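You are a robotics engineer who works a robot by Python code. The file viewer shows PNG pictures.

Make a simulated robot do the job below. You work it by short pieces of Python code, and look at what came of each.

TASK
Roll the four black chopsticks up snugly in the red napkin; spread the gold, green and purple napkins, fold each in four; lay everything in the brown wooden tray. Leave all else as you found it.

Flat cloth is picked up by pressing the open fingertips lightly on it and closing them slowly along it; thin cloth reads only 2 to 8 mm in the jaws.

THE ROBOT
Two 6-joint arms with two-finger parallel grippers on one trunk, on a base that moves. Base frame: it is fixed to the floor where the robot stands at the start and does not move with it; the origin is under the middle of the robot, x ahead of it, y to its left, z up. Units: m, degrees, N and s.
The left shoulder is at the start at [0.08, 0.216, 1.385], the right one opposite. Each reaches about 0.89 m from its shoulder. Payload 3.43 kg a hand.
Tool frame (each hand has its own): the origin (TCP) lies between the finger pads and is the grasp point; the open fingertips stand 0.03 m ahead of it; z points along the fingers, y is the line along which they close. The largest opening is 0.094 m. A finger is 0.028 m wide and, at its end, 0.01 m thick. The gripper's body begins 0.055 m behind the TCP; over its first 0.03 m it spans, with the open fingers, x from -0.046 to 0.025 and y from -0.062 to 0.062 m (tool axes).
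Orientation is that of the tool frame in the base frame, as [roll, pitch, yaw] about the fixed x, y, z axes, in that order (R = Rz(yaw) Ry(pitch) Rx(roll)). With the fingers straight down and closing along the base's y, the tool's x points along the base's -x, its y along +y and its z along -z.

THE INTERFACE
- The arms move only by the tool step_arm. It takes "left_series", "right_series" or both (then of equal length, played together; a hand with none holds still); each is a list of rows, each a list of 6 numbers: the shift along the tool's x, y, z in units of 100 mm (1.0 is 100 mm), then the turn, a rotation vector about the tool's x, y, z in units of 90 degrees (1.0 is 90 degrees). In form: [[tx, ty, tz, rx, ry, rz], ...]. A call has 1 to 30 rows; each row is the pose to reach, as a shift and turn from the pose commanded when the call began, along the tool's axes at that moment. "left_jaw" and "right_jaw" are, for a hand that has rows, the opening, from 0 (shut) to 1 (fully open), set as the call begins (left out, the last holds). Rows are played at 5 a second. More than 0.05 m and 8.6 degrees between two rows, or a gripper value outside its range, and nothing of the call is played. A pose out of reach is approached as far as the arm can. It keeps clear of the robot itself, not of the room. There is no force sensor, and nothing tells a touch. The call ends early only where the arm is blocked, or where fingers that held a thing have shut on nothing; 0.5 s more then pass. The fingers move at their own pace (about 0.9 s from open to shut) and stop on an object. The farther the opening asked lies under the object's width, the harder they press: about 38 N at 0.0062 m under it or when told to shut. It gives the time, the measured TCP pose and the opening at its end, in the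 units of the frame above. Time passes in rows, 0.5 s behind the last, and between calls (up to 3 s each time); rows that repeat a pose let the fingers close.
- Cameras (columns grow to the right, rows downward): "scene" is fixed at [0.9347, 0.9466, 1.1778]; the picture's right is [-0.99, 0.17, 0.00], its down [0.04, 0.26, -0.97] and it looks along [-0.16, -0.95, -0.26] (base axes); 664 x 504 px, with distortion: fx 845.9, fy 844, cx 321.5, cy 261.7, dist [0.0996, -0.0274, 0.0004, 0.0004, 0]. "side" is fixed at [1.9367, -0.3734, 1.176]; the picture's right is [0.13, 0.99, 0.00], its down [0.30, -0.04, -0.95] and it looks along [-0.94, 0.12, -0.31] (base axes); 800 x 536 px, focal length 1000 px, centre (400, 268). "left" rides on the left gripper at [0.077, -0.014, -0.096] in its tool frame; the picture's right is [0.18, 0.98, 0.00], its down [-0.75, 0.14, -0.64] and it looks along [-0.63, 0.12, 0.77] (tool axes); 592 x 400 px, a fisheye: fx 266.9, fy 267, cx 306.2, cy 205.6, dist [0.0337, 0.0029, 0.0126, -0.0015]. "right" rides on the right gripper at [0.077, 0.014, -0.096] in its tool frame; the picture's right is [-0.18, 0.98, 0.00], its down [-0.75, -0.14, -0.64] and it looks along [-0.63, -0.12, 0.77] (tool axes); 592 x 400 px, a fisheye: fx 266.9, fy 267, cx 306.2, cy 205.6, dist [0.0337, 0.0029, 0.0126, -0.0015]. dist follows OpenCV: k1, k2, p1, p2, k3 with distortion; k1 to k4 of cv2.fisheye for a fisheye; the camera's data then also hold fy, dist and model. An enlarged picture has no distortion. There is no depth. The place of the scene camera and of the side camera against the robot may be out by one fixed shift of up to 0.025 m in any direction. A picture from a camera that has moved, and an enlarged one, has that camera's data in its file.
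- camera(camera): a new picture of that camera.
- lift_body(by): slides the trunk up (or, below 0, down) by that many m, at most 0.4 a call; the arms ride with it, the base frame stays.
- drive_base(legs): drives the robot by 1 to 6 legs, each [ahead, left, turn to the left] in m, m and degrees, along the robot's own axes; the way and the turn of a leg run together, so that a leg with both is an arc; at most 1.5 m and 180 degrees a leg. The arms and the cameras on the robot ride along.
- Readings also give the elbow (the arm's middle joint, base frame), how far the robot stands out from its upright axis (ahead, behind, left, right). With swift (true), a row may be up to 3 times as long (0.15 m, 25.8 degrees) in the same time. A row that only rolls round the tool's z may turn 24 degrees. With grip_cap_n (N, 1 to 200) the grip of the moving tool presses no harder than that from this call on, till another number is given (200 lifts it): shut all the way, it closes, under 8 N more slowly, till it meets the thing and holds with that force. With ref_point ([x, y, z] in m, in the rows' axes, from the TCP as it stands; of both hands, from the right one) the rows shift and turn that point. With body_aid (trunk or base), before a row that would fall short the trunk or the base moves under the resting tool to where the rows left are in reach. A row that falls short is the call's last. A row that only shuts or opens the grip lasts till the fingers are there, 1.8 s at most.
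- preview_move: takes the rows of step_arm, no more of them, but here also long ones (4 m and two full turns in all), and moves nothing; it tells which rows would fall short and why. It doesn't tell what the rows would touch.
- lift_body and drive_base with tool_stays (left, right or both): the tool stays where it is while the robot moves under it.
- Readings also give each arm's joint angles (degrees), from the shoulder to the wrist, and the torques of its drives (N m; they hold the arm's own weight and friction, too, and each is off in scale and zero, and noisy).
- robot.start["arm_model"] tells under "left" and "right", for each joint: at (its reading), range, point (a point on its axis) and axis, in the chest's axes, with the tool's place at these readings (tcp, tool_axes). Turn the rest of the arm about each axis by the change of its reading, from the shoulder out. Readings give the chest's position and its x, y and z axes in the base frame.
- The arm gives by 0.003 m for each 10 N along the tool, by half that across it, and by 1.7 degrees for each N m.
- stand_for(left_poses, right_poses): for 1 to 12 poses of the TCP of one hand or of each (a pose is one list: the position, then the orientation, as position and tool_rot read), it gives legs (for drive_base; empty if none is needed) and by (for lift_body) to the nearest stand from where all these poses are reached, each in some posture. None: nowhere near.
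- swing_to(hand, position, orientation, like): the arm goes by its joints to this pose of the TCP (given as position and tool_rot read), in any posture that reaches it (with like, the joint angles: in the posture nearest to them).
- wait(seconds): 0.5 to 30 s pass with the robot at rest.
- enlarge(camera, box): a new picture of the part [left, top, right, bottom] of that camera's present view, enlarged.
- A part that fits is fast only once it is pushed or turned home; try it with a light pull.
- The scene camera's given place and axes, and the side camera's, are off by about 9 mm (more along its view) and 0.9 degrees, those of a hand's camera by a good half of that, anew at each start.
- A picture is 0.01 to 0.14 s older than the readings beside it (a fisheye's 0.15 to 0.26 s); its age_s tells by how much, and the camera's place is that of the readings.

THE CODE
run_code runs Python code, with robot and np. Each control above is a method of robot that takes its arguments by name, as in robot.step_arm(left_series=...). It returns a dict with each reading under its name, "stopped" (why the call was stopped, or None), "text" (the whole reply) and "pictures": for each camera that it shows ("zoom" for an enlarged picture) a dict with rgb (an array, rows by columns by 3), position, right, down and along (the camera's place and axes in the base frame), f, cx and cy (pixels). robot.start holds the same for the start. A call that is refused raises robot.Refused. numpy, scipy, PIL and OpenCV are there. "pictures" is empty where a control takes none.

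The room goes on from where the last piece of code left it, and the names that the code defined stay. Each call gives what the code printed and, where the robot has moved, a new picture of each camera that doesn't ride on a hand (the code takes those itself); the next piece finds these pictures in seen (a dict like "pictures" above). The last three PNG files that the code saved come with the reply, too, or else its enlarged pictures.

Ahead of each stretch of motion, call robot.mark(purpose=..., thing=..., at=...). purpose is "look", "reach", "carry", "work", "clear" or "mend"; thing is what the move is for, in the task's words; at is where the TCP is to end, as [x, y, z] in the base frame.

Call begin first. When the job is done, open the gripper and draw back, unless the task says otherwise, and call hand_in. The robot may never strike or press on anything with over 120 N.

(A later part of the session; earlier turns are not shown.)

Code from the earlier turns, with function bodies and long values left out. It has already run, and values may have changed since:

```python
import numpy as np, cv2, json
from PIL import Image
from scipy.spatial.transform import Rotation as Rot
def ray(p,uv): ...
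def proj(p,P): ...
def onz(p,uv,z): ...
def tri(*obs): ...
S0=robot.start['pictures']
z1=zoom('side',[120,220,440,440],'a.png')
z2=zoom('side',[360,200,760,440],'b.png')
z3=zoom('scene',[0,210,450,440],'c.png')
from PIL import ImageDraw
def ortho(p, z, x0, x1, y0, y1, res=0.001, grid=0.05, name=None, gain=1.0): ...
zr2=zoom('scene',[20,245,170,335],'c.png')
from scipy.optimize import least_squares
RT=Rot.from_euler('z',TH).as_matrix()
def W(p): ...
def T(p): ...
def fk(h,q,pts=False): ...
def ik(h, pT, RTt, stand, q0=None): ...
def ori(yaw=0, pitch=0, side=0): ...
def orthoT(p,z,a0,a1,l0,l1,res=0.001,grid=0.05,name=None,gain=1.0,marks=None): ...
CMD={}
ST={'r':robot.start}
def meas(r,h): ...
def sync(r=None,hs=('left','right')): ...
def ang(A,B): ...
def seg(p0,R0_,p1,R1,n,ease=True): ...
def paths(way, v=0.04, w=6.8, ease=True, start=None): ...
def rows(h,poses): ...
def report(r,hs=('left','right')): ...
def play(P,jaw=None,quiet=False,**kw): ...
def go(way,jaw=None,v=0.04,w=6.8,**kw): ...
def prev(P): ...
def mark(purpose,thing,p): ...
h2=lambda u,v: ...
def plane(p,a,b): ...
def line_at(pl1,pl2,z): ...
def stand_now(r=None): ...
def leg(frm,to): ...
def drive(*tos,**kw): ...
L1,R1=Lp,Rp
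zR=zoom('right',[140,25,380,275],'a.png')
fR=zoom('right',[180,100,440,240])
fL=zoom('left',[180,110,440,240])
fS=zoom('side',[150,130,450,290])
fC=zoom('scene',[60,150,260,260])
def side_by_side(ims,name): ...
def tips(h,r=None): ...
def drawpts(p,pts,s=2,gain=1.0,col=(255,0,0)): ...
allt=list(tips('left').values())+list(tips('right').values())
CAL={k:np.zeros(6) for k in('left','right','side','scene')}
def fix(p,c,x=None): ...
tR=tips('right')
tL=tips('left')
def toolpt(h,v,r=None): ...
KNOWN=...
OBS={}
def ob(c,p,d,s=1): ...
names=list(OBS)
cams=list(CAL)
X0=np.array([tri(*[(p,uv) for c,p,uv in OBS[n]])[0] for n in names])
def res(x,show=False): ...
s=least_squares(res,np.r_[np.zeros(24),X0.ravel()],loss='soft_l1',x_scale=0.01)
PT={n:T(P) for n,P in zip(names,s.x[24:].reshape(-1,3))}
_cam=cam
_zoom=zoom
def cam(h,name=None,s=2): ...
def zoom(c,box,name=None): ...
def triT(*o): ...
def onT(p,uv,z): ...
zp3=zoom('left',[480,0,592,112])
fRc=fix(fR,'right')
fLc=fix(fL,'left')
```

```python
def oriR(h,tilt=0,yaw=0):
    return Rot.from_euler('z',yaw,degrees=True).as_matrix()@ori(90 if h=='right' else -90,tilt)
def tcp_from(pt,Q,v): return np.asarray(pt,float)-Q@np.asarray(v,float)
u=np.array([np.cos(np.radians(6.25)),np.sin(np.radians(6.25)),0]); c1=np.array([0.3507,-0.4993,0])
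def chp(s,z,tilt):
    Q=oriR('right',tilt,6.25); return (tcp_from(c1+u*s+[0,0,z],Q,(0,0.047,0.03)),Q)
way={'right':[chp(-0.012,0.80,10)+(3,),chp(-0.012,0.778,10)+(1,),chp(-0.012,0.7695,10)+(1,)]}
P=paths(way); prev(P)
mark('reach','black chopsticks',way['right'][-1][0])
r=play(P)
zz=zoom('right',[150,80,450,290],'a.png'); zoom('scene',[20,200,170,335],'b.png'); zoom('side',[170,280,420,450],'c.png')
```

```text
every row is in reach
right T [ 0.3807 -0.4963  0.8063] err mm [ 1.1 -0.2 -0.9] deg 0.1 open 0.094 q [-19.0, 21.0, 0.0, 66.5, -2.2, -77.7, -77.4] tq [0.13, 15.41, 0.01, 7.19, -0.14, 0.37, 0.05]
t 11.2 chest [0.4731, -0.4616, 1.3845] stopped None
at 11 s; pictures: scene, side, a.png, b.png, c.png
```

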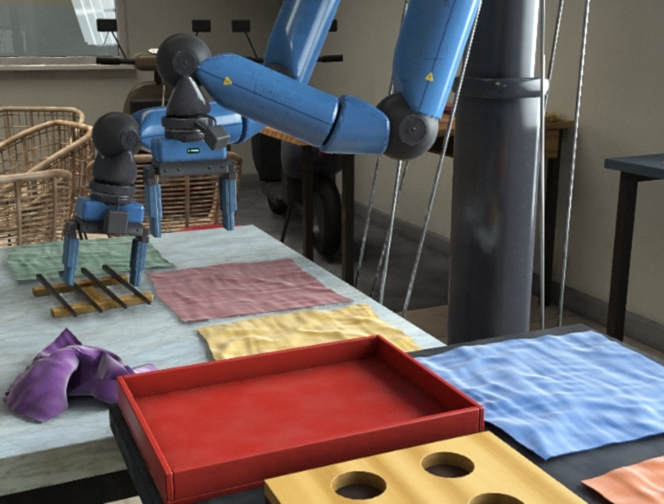

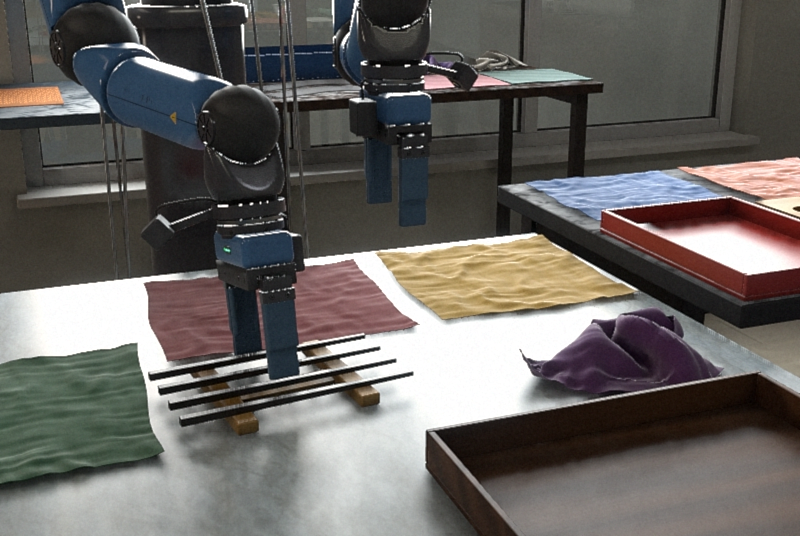

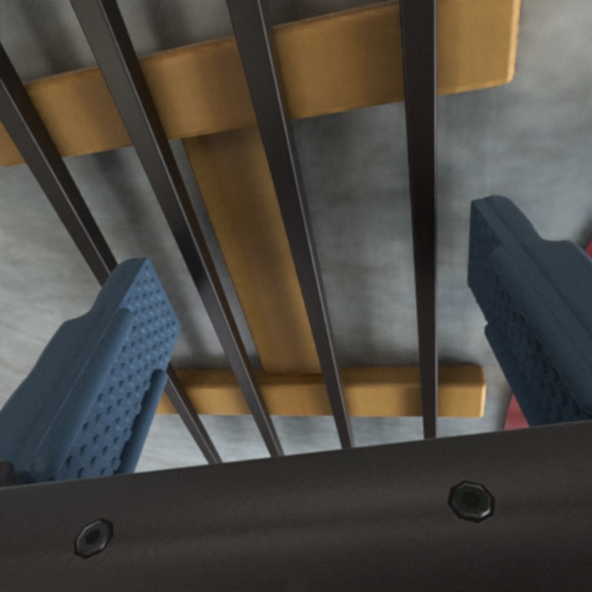

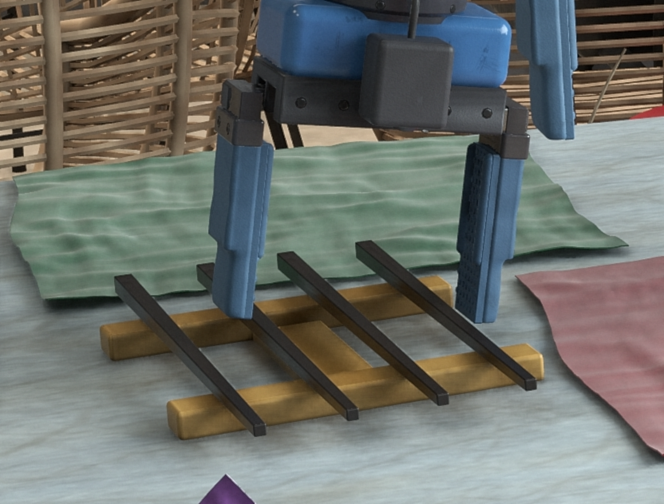

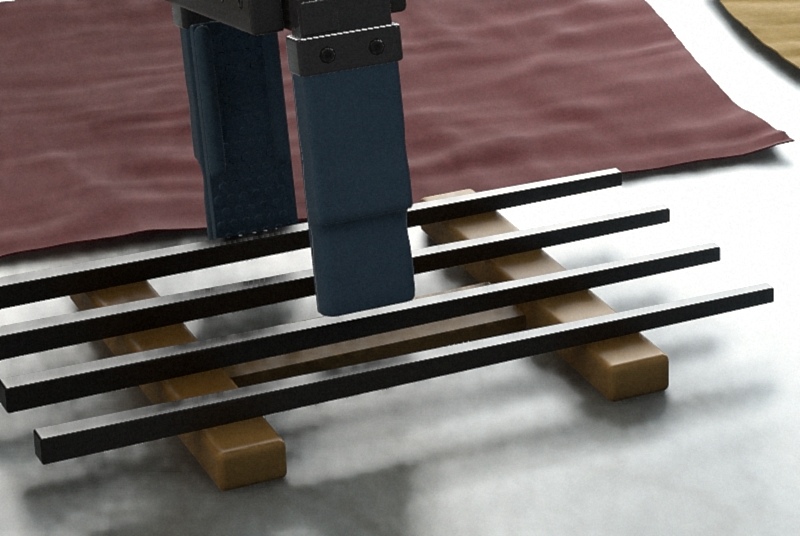

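```python
zc=zoom('scene',[110,260,165,305]); zs=zoom('side',[220,325,310,385])
tR=tips('right'); chs=[W(PT['c1R']*(1-t)+PT['c1L']*t) for t in np.linspace(0,1,12)]
drawpts(zc,list(tR.values())+chs,1.5,1.3).save('a.png'); drawpts(zs,list(tR.values())+chs,1.5,1.8).save('b.png')
drawpts(zz,list(tR.values())+chs,1.5,1.3).save('c.png')
print({k:T(v).round(4) for k,v in tR.items()})
```

```text
{(1, 1): array([ 0.3414, -0.5146,  0.7686]), (1, -1): array([ 0.4334, -0.5048,  0.7849]), (-1, 1): array([ 0.3384, -0.4868,  0.7686]), (-1, -1): array([ 0.4305, -0.477 ,  0.7849])}
at 11 s; pictures: a.png, b.png, c.png
```

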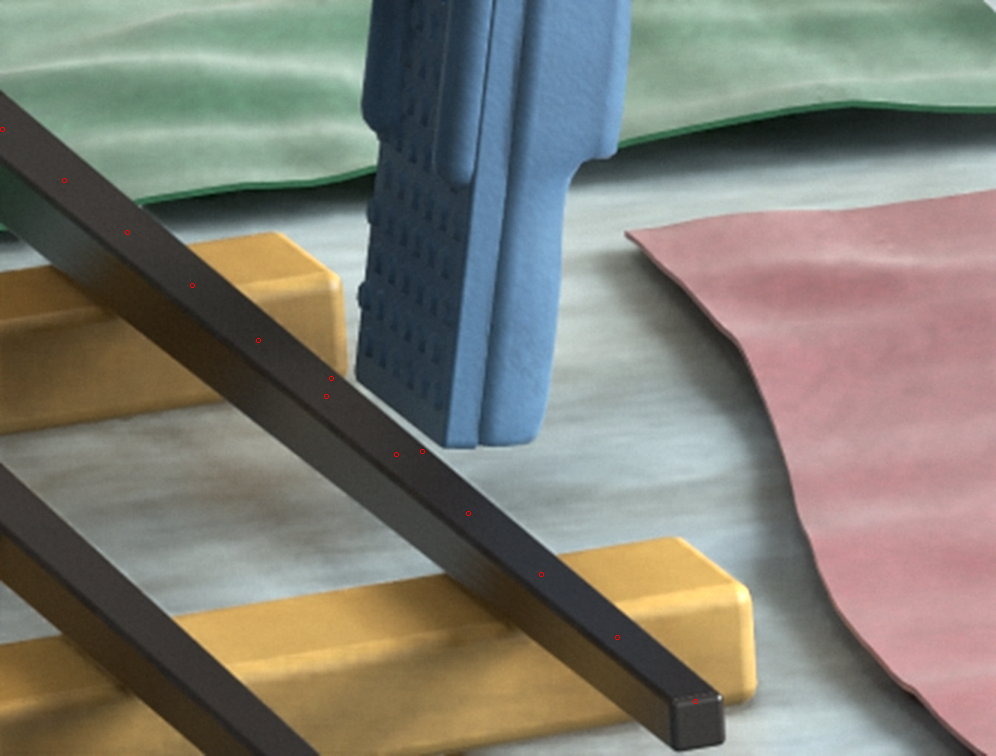

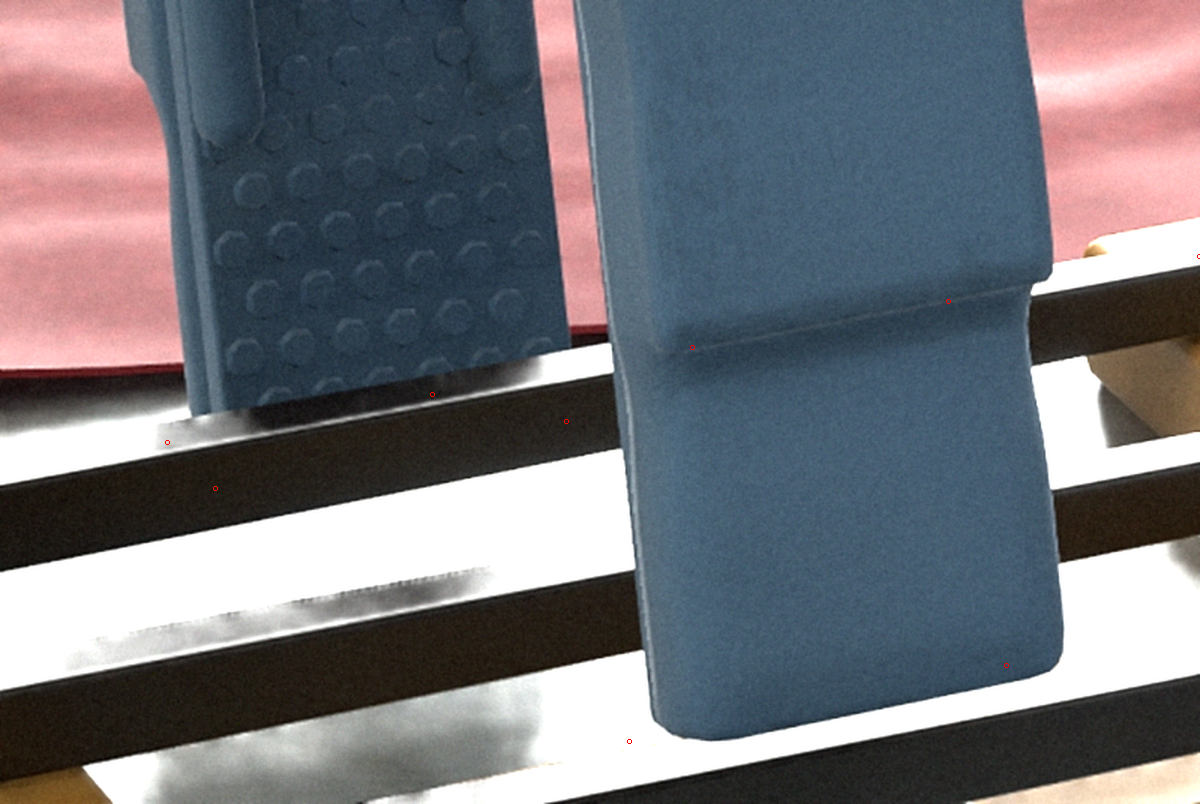

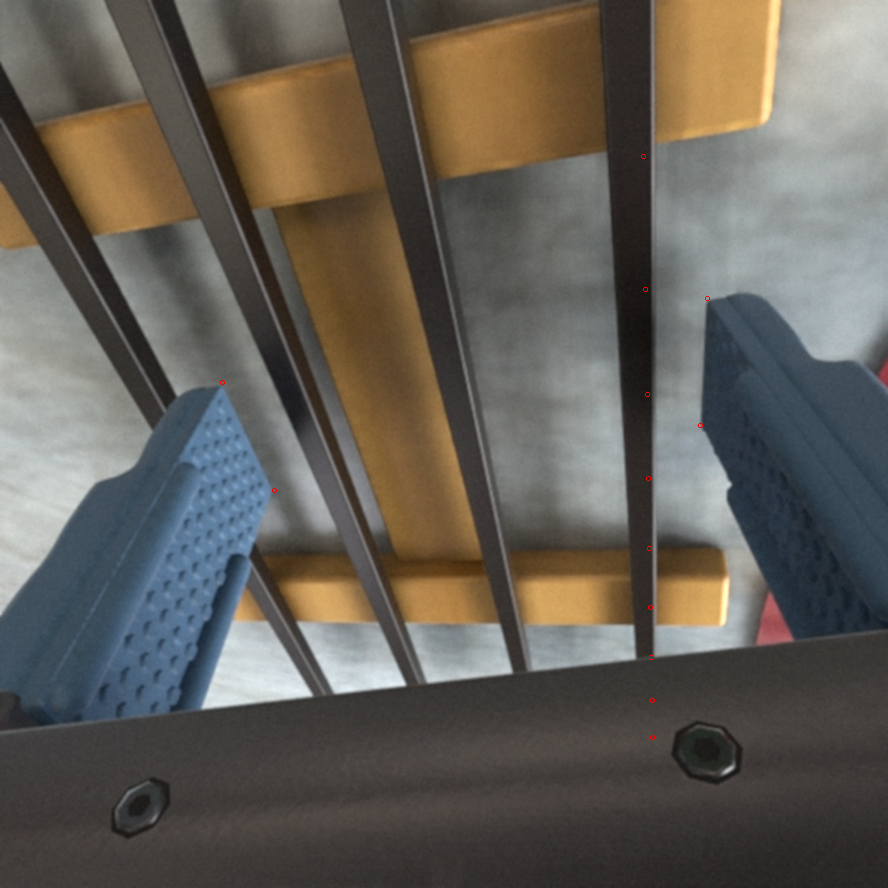

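```python
def unfix(p,c):
    x=CAL[c]; M2=np.stack([p['right'],p['down'],p['along']],1); M=M2@Rot.from_rotvec(-x[3:]).as_matrix(); q=dict(p)
    q['position']=p['position']-M@x[:3]; q['right'],q['down'],q['along']=M.T; return q
zcu,zsu,zzu=unfix(zc,'scene'),unfix(zs,'side'),unfix(zz,'right')
d15=lambda u,v:(u/1.5,v/1.5)
KN=[]
keys=[('right',1,1),('right',1,-1),('right',-1,1),('right',-1,-1),('left',1,1),('left',1,-1),('left',-1,1),('left',-1,-1),('right',1,1),('left',1,-1),('left',-1,-1),None,None,('left',1,1),('left',1,-1),('left',-1,-1),('right',-1,-1)]
Qr0=RT@oriR('right',0,4.5); Ql0=RT@oriR('left',0,-0.5)
for (c,p,uv,P),k in zip(KNOWN,keys):
    if k is None: KN.append((c,p,uv,P,np.zeros((3,2))))
    else:
        Q=Qr0 if k[0]=='right' else Ql0; KN.append((c,p,uv,P,np.stack([Q[:,0]*k[1],Q[:,1]*k[2]],1)))
Qn=RT@meas(ST['r'],'right')[1]
for c,p,uv,k in [('scene',zcu,d15(357,378),(1,1)),('scene',zcu,d15(446,447),(-1,1)),('right',zzu,d15(708,299),(1,1)),('right',zzu,d15(220,386),(1,-1)),('right',zzu,d15(703,420),(-1,1)),('right',zzu,d15(270,490),(-1,-1))]:
    KN.append((c,p,uv,tR[k],np.stack([Qn[:,0]*k[0],Qn[:,1]*k[1]],1)))
KN.append(('side',zsu,d15(868,708),toolpt('right',(0,-0.056,0.03)),np.zeros((3,2))))
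LINES=[('right',zzu,d15(626,2),'c1'),('right',zzu,d15(644,655),'c1'),('right',zzu,d15(368,2),'c2'),('right',zzu,d15(519,670),'c2'),('right',zzu,d15(135,2),'c3'),('right',zzu,d15(416,684),'c3')]
OBS['c1L'].append(('scene',zcu,d15(696,700))); OBS['red fr'].append(('scene',zcu,d15(625,233)))
OBS['tray nr']=OBS['tray nr'][:2]
def res2(x,show=False):
    C={c:x[6*i:6*i+6] for i,c in enumerate(cams)}; g=x[24:26]; X=x[26:].reshape(-1,3); out=[]; D=dict(zip(names,X))
    for c,p,uv,P,B in KN:
        e=proj(fix(p,c,C[c]),P+B@g)[0]-uv; out+=list(e/max(1.5,p['f']*0.0005))
        if show: print('known',c,e.round(1))
    for n,P in zip(names,X):
        es=[]
        for c,p,uv in OBS[n]:
            e=proj(fix(p,c,C[c]),P)[0]-uv; out+=list(e/max(1.0,p['f']*0.0004)); es.append(round(float(np.hypot(*e)),1))
        if show: print(n,T(P).round(4),es)
    for c,p,uv,n in LINES:
        a,b=proj(fix(p,c,C[c]),[D[n+'R'],D[n+'L']]); t=(b-a)/np.linalg.norm(b-a); w=np.array(uv)-a; e=t[0]*w[1]-t[1]*w[0]; out.append(e/1.2)
        if show: print('line',n,round(e,1))
    for c in cams:
        sp,sr=(np.array([0.003,0.003,0.006]),0.008) if c in('left','right') else (0.015,0.015)
        out+=list(C[c][:3]/sp)+list(C[c][3:]/sr)
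    out+=list(g/0.002)
    return np.array(out)
s2=least_squares(res2,np.r_[s.x[:24],0,0,s.x[24:]],loss='soft_l1',x_scale=0.01)
res2(s2.x,True); print('finger',s2.x[24:26])
for i,c in enumerate(cams): CAL[c]=s2.x[6*i:6*i+6].copy(); print(c,CAL[c][:3]*1000,np.degrees(CAL[c][3:]))
PT={n:T(P) for n,P in zip(names,s2.x[26:].reshape(-1,3))}
```

```text
known right [ 0.2 -1. ]
known right [-0.4 -1. ]
known right [0.1 2.4]
known right [-1.4 -1.9]
known left [-0.8 -1.2]
known left [-0.5  1.6]
known left [0.1 0.1]
known left [-1.1 -0.2]
known side [5.8 0.5]
known side [-0.8 -0. ]
known side [3.3 0.7]
known side [ 1.9 -1.6]
known side [-0.4 -0.3]
known scene [-1.2 -0.3]
known scene [0.4 0.4]
known scene [-1.9  0.2]
known scene [-1.5  0.2]
known scene [-1.  -2.7]
known scene [-0. -1.]
known right [0.2 0.3]
known right [ 1.  -1.1]
known right [-0.4  2.6]
known right [ 1.3 -0.3]
known side [0.4 2.4]
c1R [ 0.363  -0.6047  0.7781] [1.1, 0.3, 0.6, 0.7]
c2R [ 0.3986 -0.6007  0.7781] [0.3, 0.7, 0.3, 0.6]
c3R [ 0.4343 -0.5968  0.778 ] [0.7, 1.0, 0.3, 0.6]
c4R [ 0.4704 -0.5926  0.7784] [0.4, 1.4, 0.2, 0.7]
green fl [ 0.5038 -0.6124  0.766 ] [0.5, 1.4, 0.7]
c1L [ 0.338  -0.3757  0.7757] [0.3, 2.1, 0.1, 0.7, 0.4]
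c2L [ 0.3739 -0.3716  0.7757] [0.4, 1.6, 0.1, 0.8]
c3L [ 0.4097 -0.3677  0.7756] [0.4, 0.6, 0.5, 0.9]
c4L [ 0.4457 -0.3637  0.7755] [0.6, 0.4, 0.4, 0.6]
red fr [ 0.2991 -0.5789  0.7607] [0.7, 0.4, 0.7, 0.6, 1.9]
red fl [ 0.3046 -0.2981  0.7634] [0.2, 0.7, 0.2, 3.2]
green nl [ 0.2396 -0.6018  0.7625] [0.9, 0.3, 0.6, 0.2]
gold fr [ 0.2971 -0.267   0.7625] [0.2, 0.2, 0.5]
red nr [ 0.0309 -0.5681  0.76  ] [0.4, 0.3, 1.6]
red nl [ 0.042  -0.288   0.7625] [0.6, 0.7, 0.8]
gold nr [ 0.0335 -0.2553  0.7662] [0.5, 0.2, 0.6]
purple tip [ 0.4712 -0.2604  0.7932] [0.3, 0.2, 0.6]
tray nr [ 0.6013 -0.4138  0.7954] [0.1, 0.3]
line c1 0.6
line c1 0.9
line c2 -0.1
line c2 1.2
line c3 -0.1
line c3 -0.8
finger [-0.0001  0.0014]
left [-1.755  -4.9253  5.3038] [0.5889 0.3748 0.5363]
right [-0.4636  0.6671  8.9132] [ 0.1392 -0.1108 -0.0907]
side [ -0.6104   9.9618 -22.2604] [-0.2211  0.3619  0.2457]
scene [-3.7841 10.8722 -4.0132] [-0.3441  0.7176  0.4134]
at 11 s; pictures: none, as the robot has not moved
```

```python
way={'right':[chp(0.0255,0.7695,10)+(5,),chp(0.0255,0.7690,0)+(3,)]}
P=paths(way); prev(P)
mark('reach','black chopsticks',way['right'][-1][0])
r=play(P)
if not r['stopped']:
    zz=zoom('right',[150,60,450,290],'a.png')
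```

```text
every row is in reach
right T [ 0.4236 -0.4912  0.7986] err mm [ 0.8  0.2 -0.4] deg 0.2 open 0.094 q [-17.3, 41.2, 0.0, 30.9, -0.1, -72.2, -79.3] tq [0.15, 19.91, 0.18, 6.74, -0.14, -0.03, 0.09]
t 13.3 chest [0.4732, -0.4616, 1.3845] stopped None
at 13 s; pictures: scene, side, a.png
```

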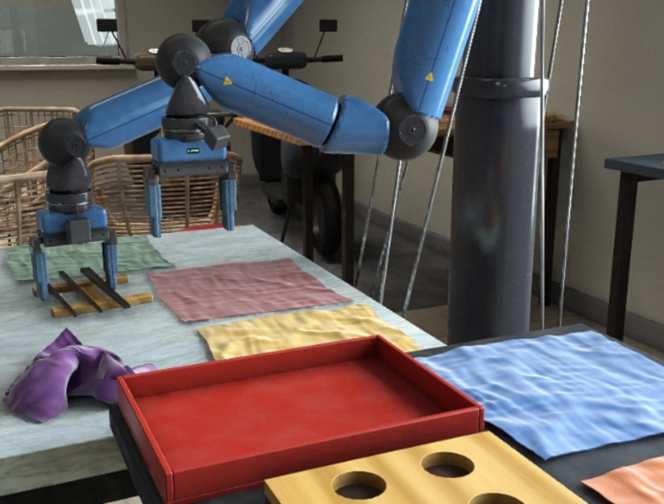

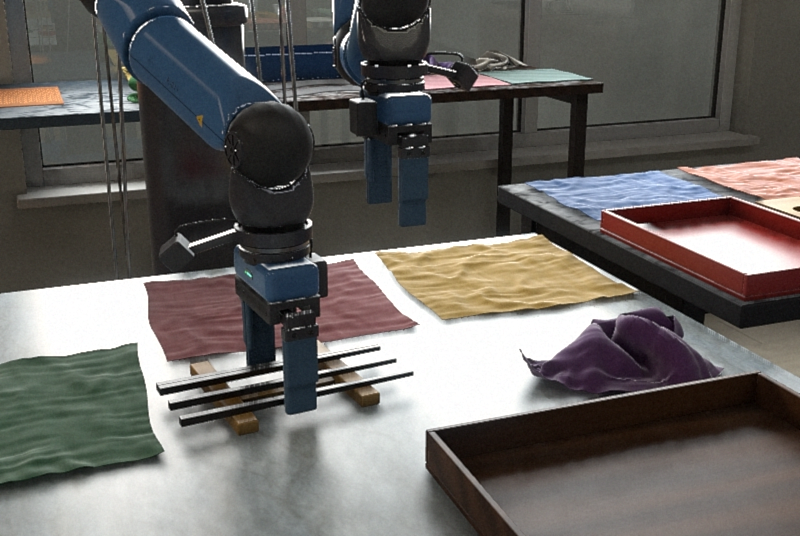

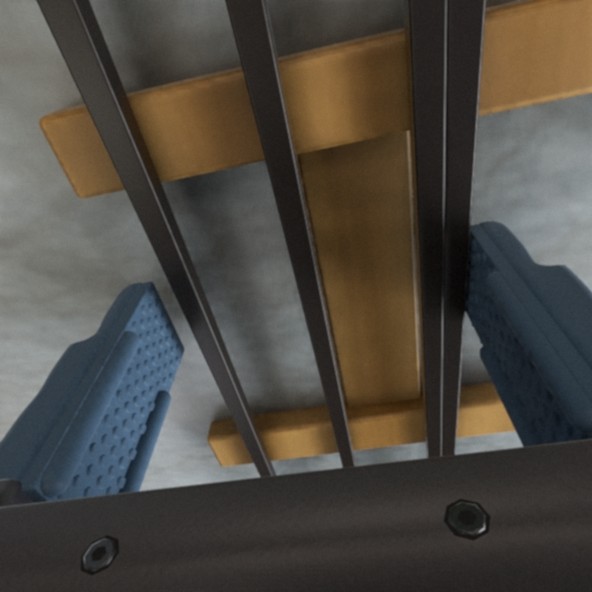

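```python
def hold(hs,n=1): return {h:[CMD[h]]*n for h in hs}
r=play(hold(['right'],1),{'right':0.0},grip_cap_n=7)
zoom('right',[150,60,450,290],'a.png'); zoom('scene',[10,230,160,335],'b.png')
```

```text
right T [ 0.424 -0.491  0.799] err mm [1.3 0.4 0. ] deg 0.4 open 0.0264 q [-17.3, 41.8, 0.0, 29.9, -0.1, -72.0, -79.3] tq [-0.14, 18.88, -0.24, 6.05, -0.04, -0.14, 0.06]
t 18.4 chest [0.473, -0.4616, 1.3845] stopped None
at 19 s; pictures: scene, side, a.png, b.png
```

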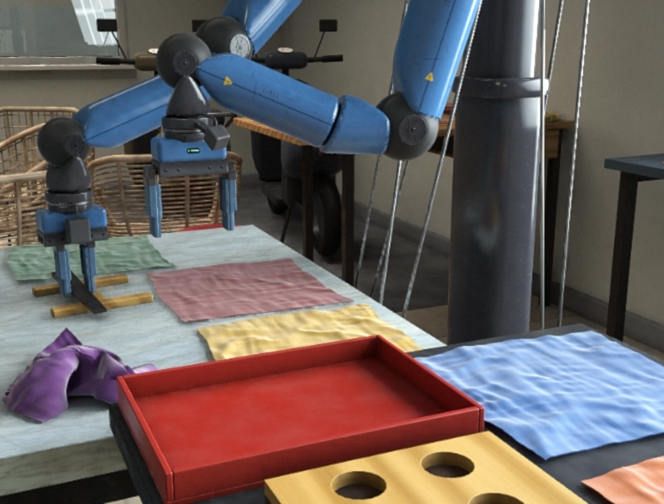

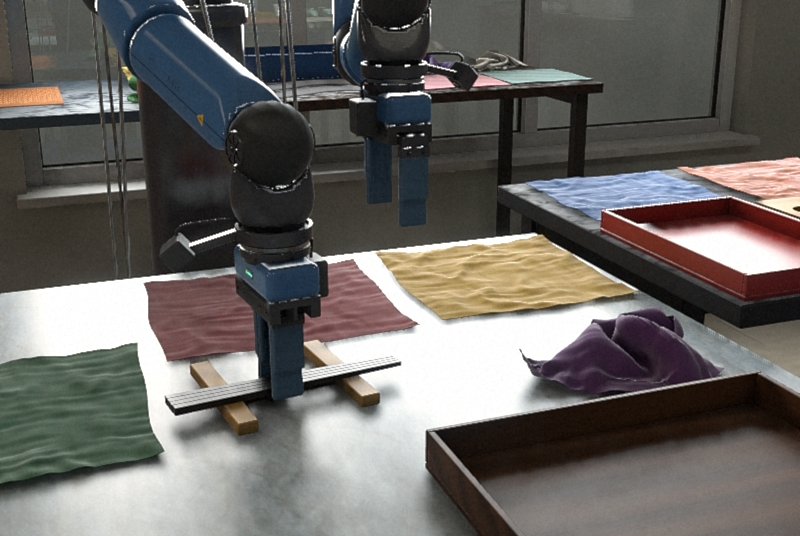

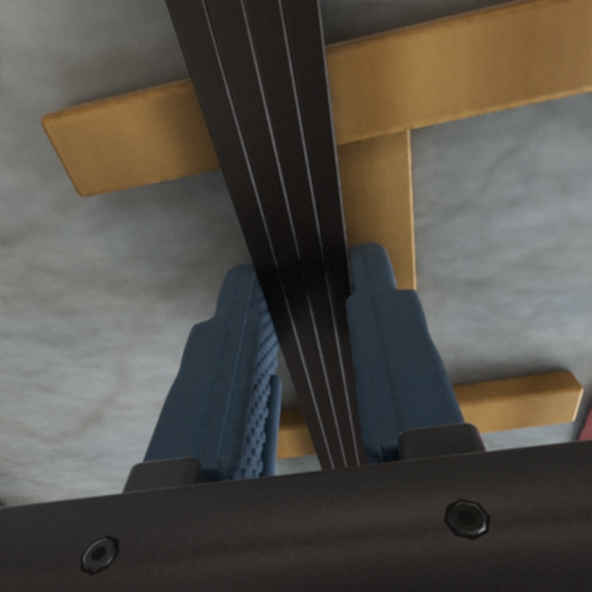

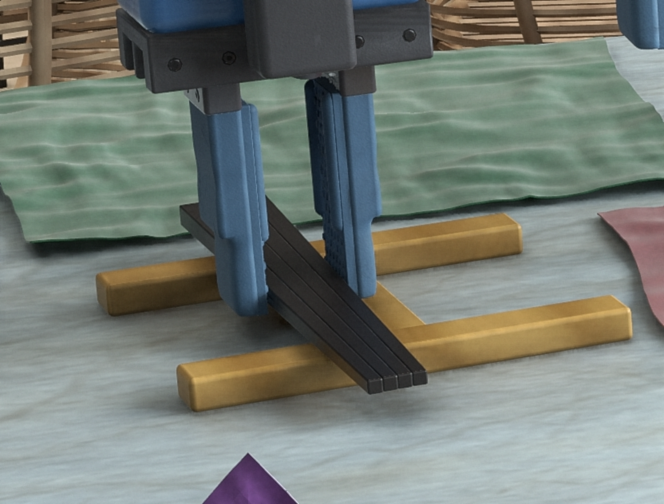

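```python
p,Q=CMD['right']
r=None
mark('carry','black chopsticks',(0.214,-0.445,0.796))
P=paths({'right':[(p+[-0.002,0,0.008],Q,1),(p+[-0.012,0,0.022],Q,1)]})
r=play(P)
zoom('scene',[10,230,160,335],'a.png')
```

```text
right T [ 0.4112 -0.4914  0.8205] err mm [ 0.5  0.  -0.5] deg 0.4 open 0.0264 q [-17.6, 35.0, 0.0, 46.4, 0.0, -81.8, -78.9] tq [0.09, 20.25, 0.06, 6.83, -0.1, 0.14, 0.01]
t 20.0 chest [0.4724, -0.4619, 1.3845] stopped None
at 20 s; pictures: scene, side, a.png
```

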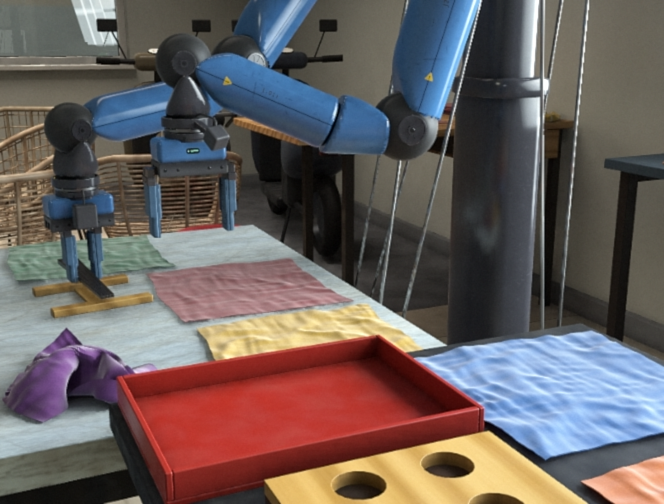

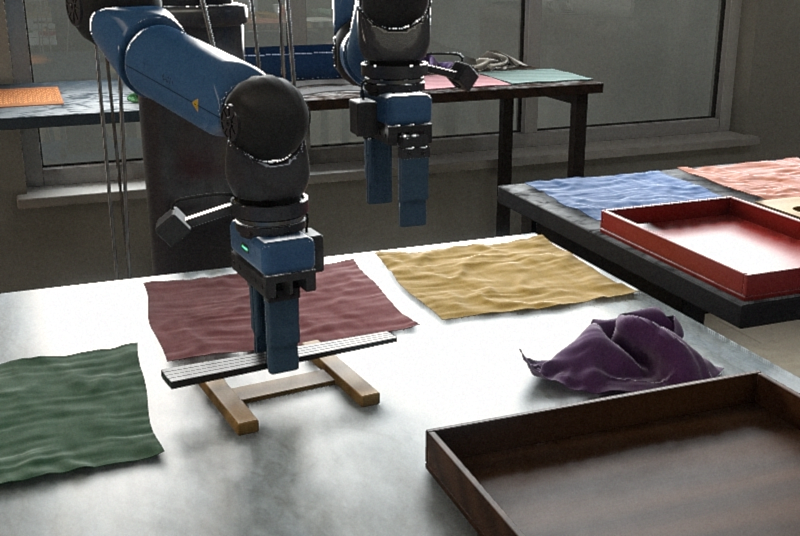

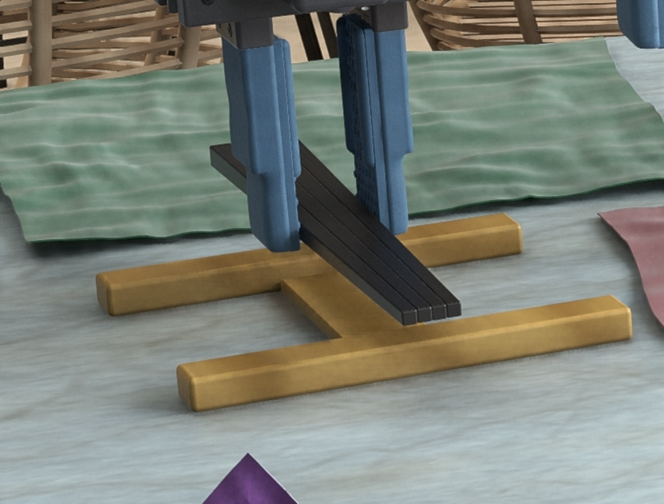

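```python
Q=oriR('right',0,-2)
P=paths({'right':[((0.30,-0.465,0.826),oriR('right',0,2),3),((0.228,-0.447,0.815),Q,3),((0.214,-0.445,0.801),Q,2),((0.214,-0.445,0.7955),Q,2)]})
prev(P); r=play(P)
zoom('scene',[140,230,360,335],'a.png'); zoom('side',[130,230,430,400],'b.png'); cam('right','c.png')
```

```text
every row is in reach
right T [ 0.215  -0.4451  0.7948] err mm [ 1.  -0.1 -0.7] deg 0.1 open 0.0264 q [-33.1, 4.7, 0.0, 87.2, -0.2, -91.9, -55.4] tq [0.31, 10.64, -0.01, 7.68, -0.1, 0.0, 0.07]
t 24.7 chest [0.4733, -0.4616, 1.3845] stopped None
at 26 s; pictures: scene, side, a.png, b.png, c.png
```

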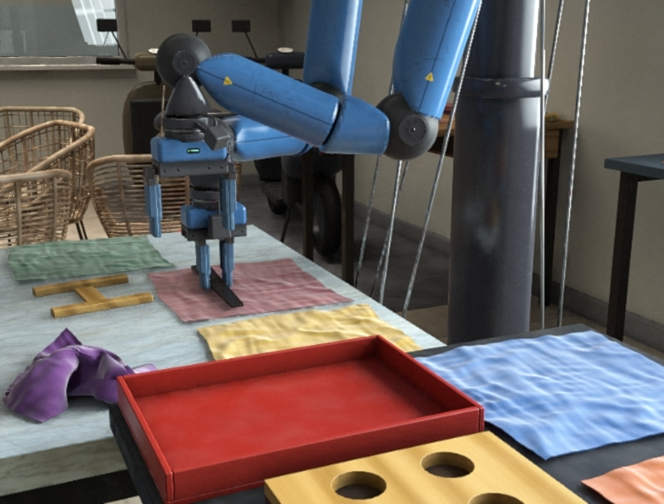

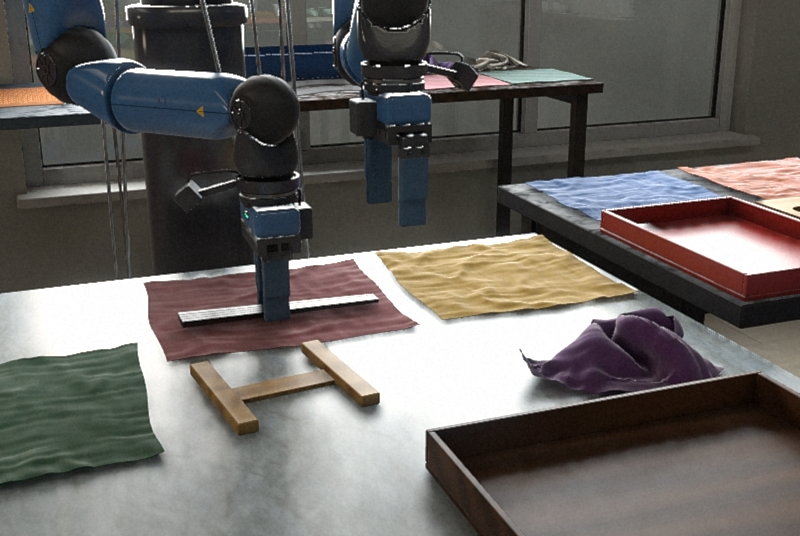

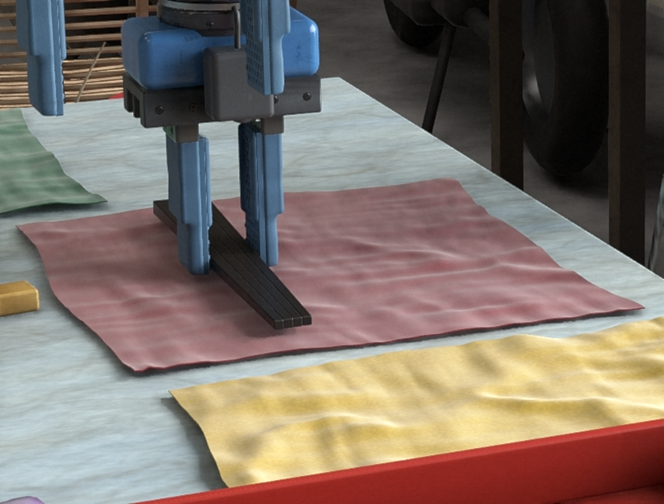

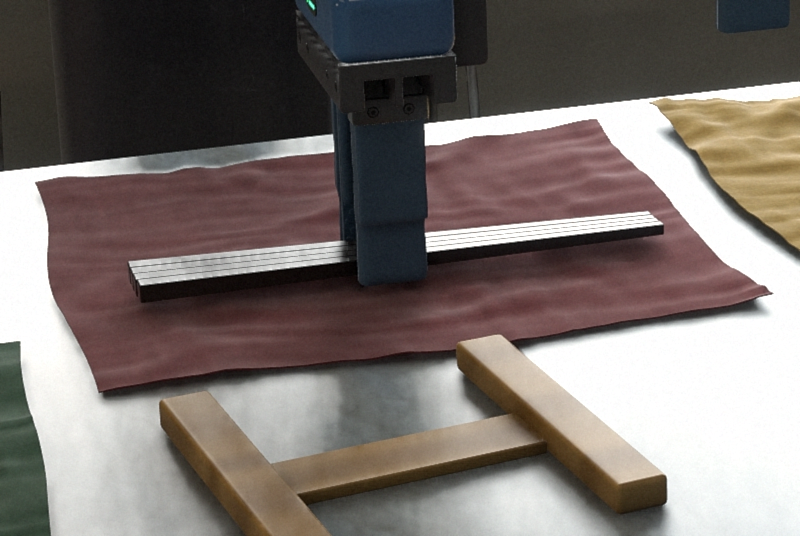

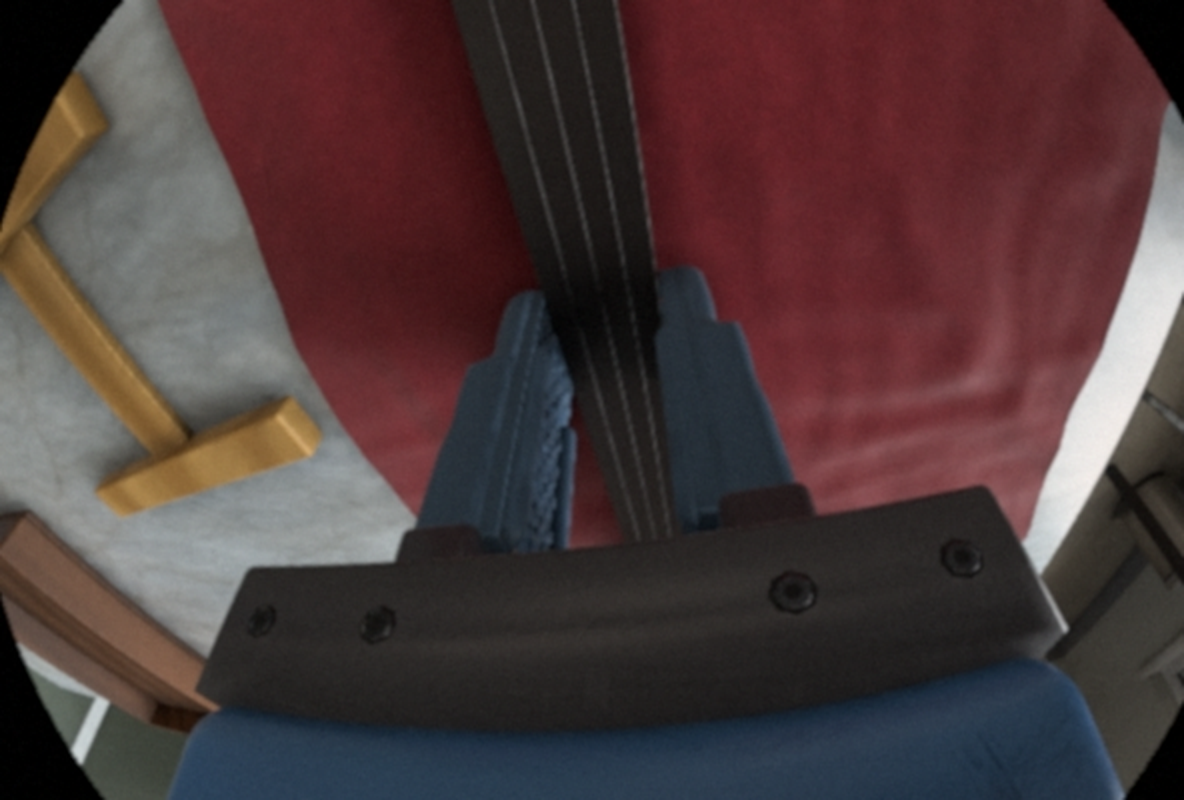

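```python
r=go({'right':[((0.214,-0.445,0.7925),Q,1)]})
zoom('scene',[170,255,270,320],'a.png')
mark('clear','black chopsticks',(0.214,-0.445,0.83))
r=play(hold(['right'],1),{'right':0.036})
zoom('scene',[170,255,270,320],'b.png')
```

```text
right T [ 0.2153 -0.4452  0.7922] err mm [ 1.3 -0.2 -0.3] deg 0.1 open 0.0264 q [-33.1, 4.8, 0.0, 86.6, -0.2, -91.4, -55.4] tq [0.42, 10.91, -0.07, 7.07, -0.14, 0.14, 0.04]
t 28.2 chest [0.4732, -0.4616, 1.3845] stopped None
right T [ 0.2155 -0.4451  0.7919] err mm [ 1.5 -0.1 -0.6] deg 0.1 open 0.0364 q [-33.0, 4.8, 0.0, 86.5, -0.2, -91.3, -55.4] tq [0.24, 10.23, -0.02, 7.16, -0.14, 0.0, 0.08]
t 29.2 chest [0.4731, -0.4616, 1.3845] stopped None
at 29 s; pictures: scene, side, a.png, b.png
```

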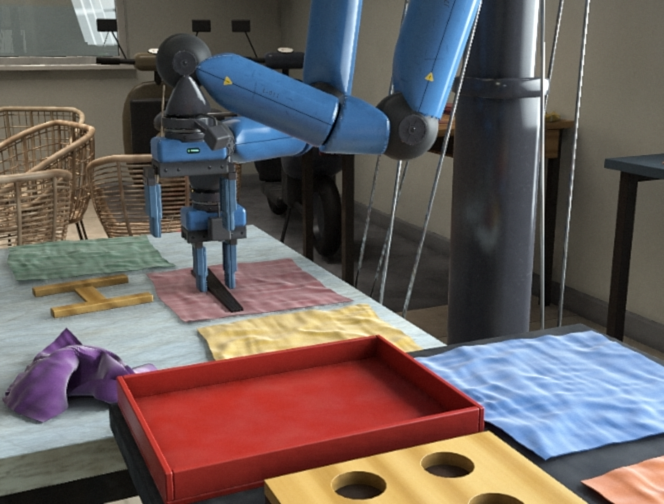

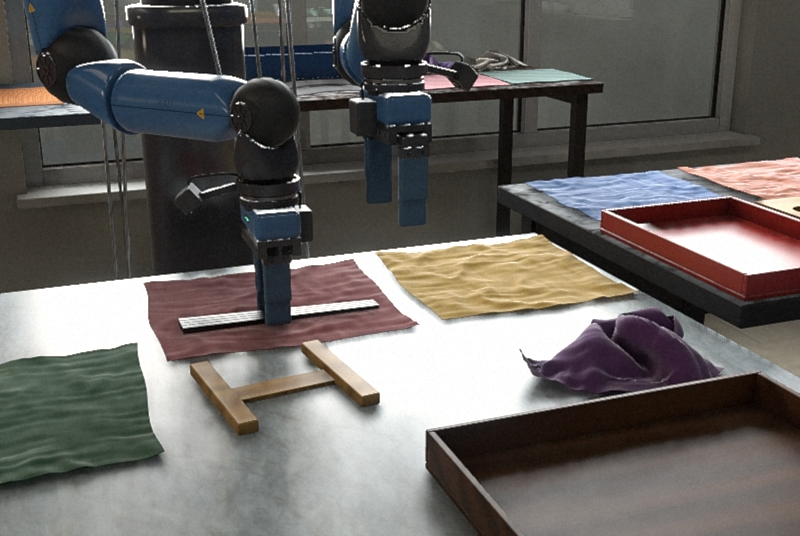

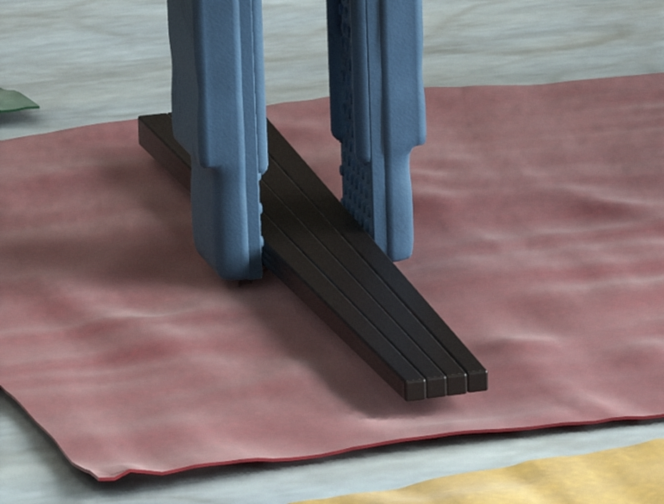

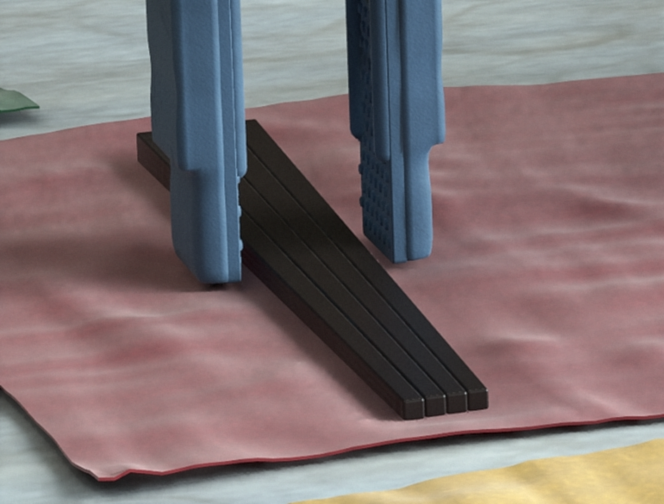

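```python
QL=oriR('left',0,-2); QR=oriR('right',0,-2)
pL=np.array([0.2745,-0.365,0.7875]); pR=np.array([0.2695,-0.510,0.7875])
up=lambda d:np.array([0,0,d])
pl0=CMD['left'][0]; pr0=CMD['right'][0]
way={'left':[(pl0+[0,0,-0.02],QL,1),(pL+[0,0.02,0.06],QL,2),(pL+up(0.018),QL,2),(pL+up(0.004),QL,1),(pL,QL,2)],
     'right':[(pr0+[0,-0.004,0.018],QR,1),((pr0+pR)/2+[0,-0.01,0.034],QR,2),(pR+up(0.018),QR,2),(pR+up(0.004),QR,1),(pR,QR,2)]}
P=paths(way); prev(P)
mark('reach','red napkin',pR)
r=play(P,{'left':0.059,'right':0.059})
zoom('scene',[130,240,280,340],'a.png'); zoom('side',[130,250,430,400],'b.png')
side_by_side([zoom('left',[190,70,450,290])['rgb'],zoom('right',[180,60,440,280])['rgb']],'c.png')
```

```text
every row is in reach
left T [ 0.2758 -0.3658  0.7912] err mm [ 1.3 -0.8  3.7] deg 0.1 open 0.0592 q [-20.2, 8.8, 0.0, 81.3, 0.0, -90.0, -71.3] tq [-0.08, 8.99, 0.26, 3.45, 0.22, 0.48, 0.03]
right T [ 0.2705 -0.5103  0.7906] err mm [ 1.  -0.3  3.1] deg 0.1 open 0.0592 q [-20.9, 8.4, 0.0, 81.6, -0.1, -90.1, -67.6] tq [0.08, 9.54, -0.07, 4.69, -0.04, 0.38, 0.07]
t 31.1 chest [0.4714, -0.462, 1.3848] stopped None
at 31 s; pictures: scene, side, a.png, b.png, c.png
```

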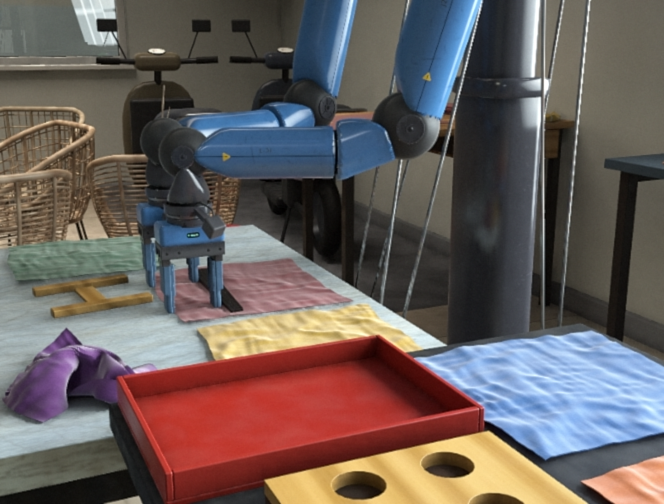

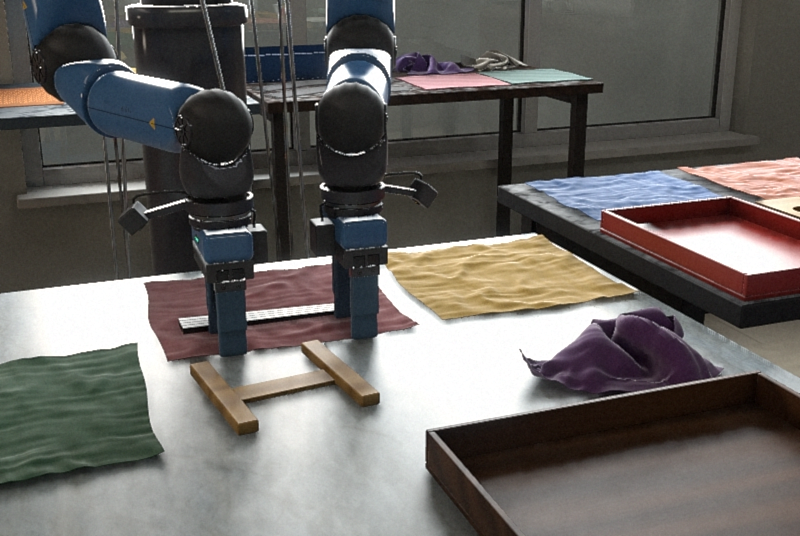

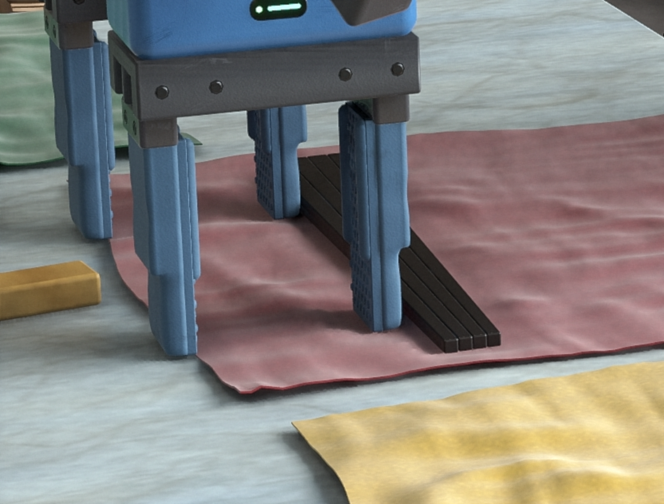

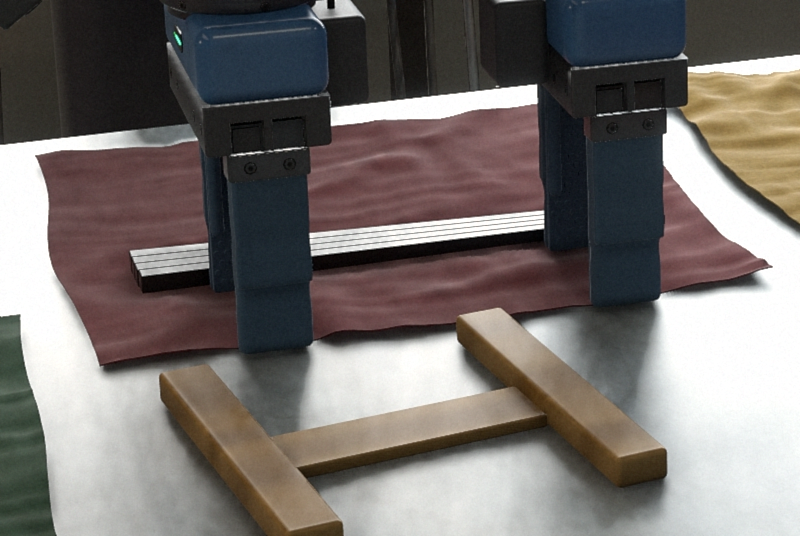

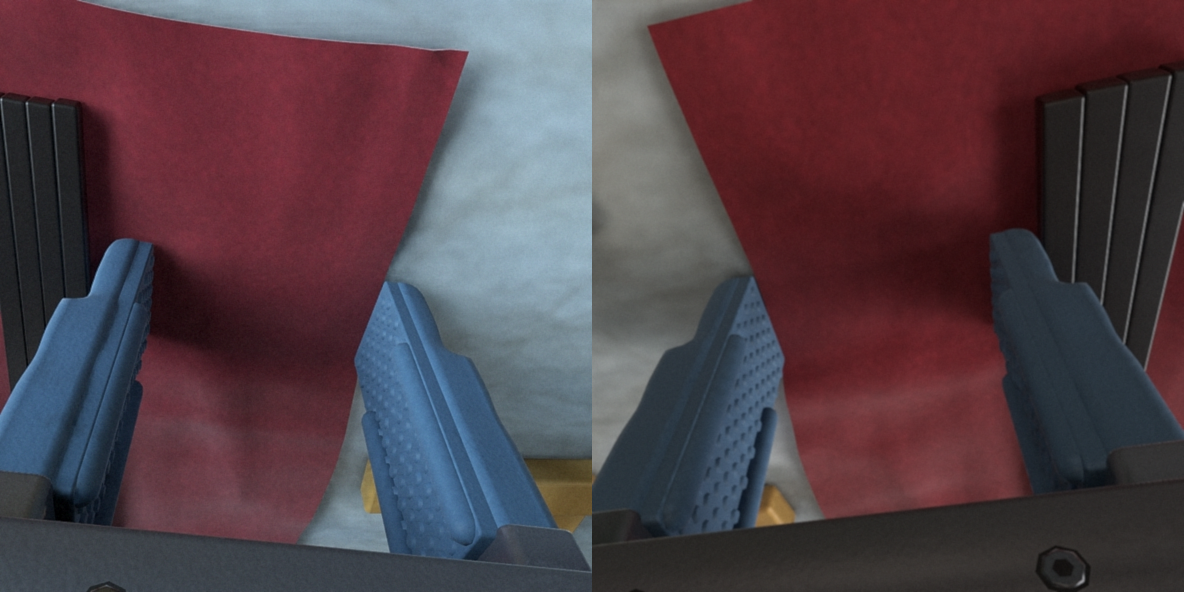

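```python
mark('work','red napkin',pR)
P={'left':[(pL+up(0.002),QL)]*10,'right':[(pR+up(0.0015),QR)]*10}
r=play(P,{'left':0.0,'right':0.0},grip_cap_n=7.5)
zoom('scene',[130,240,280,340],'a.png'); zoom('side',[130,250,430,400],'b.png')
side_by_side([zoom('left',[190,70,450,290])['rgb'],zoom('right',[180,60,440,280])['rgb']],'c.png')
```

```text
left T [ 0.2755 -0.3658  0.7913] err mm [ 1.  -0.8  1.8] deg 0.2 open 0.0216 q [-20.3, 8.6, 0.0, 81.7, -0.1, -90.1, -71.2] tq [0.07, 9.07, 0.33, 5.02, 0.02, -0.14, 0.05]
right T [ 0.2708 -0.5097  0.7906] err mm [1.3 0.3 1.6] deg 0.2 open 0.0228 q [-21.0, 8.3, 0.0, 81.9, 0.0, -90.0, -67.6] tq [-0.01, 9.52, -0.02, 5.79, -0.17, 0.24, 0.09]
t 34.0 chest [0.4721, -0.4618, 1.3845] stopped None
at 35 s; pictures: scene, side, a.png, b.png, c.png
```

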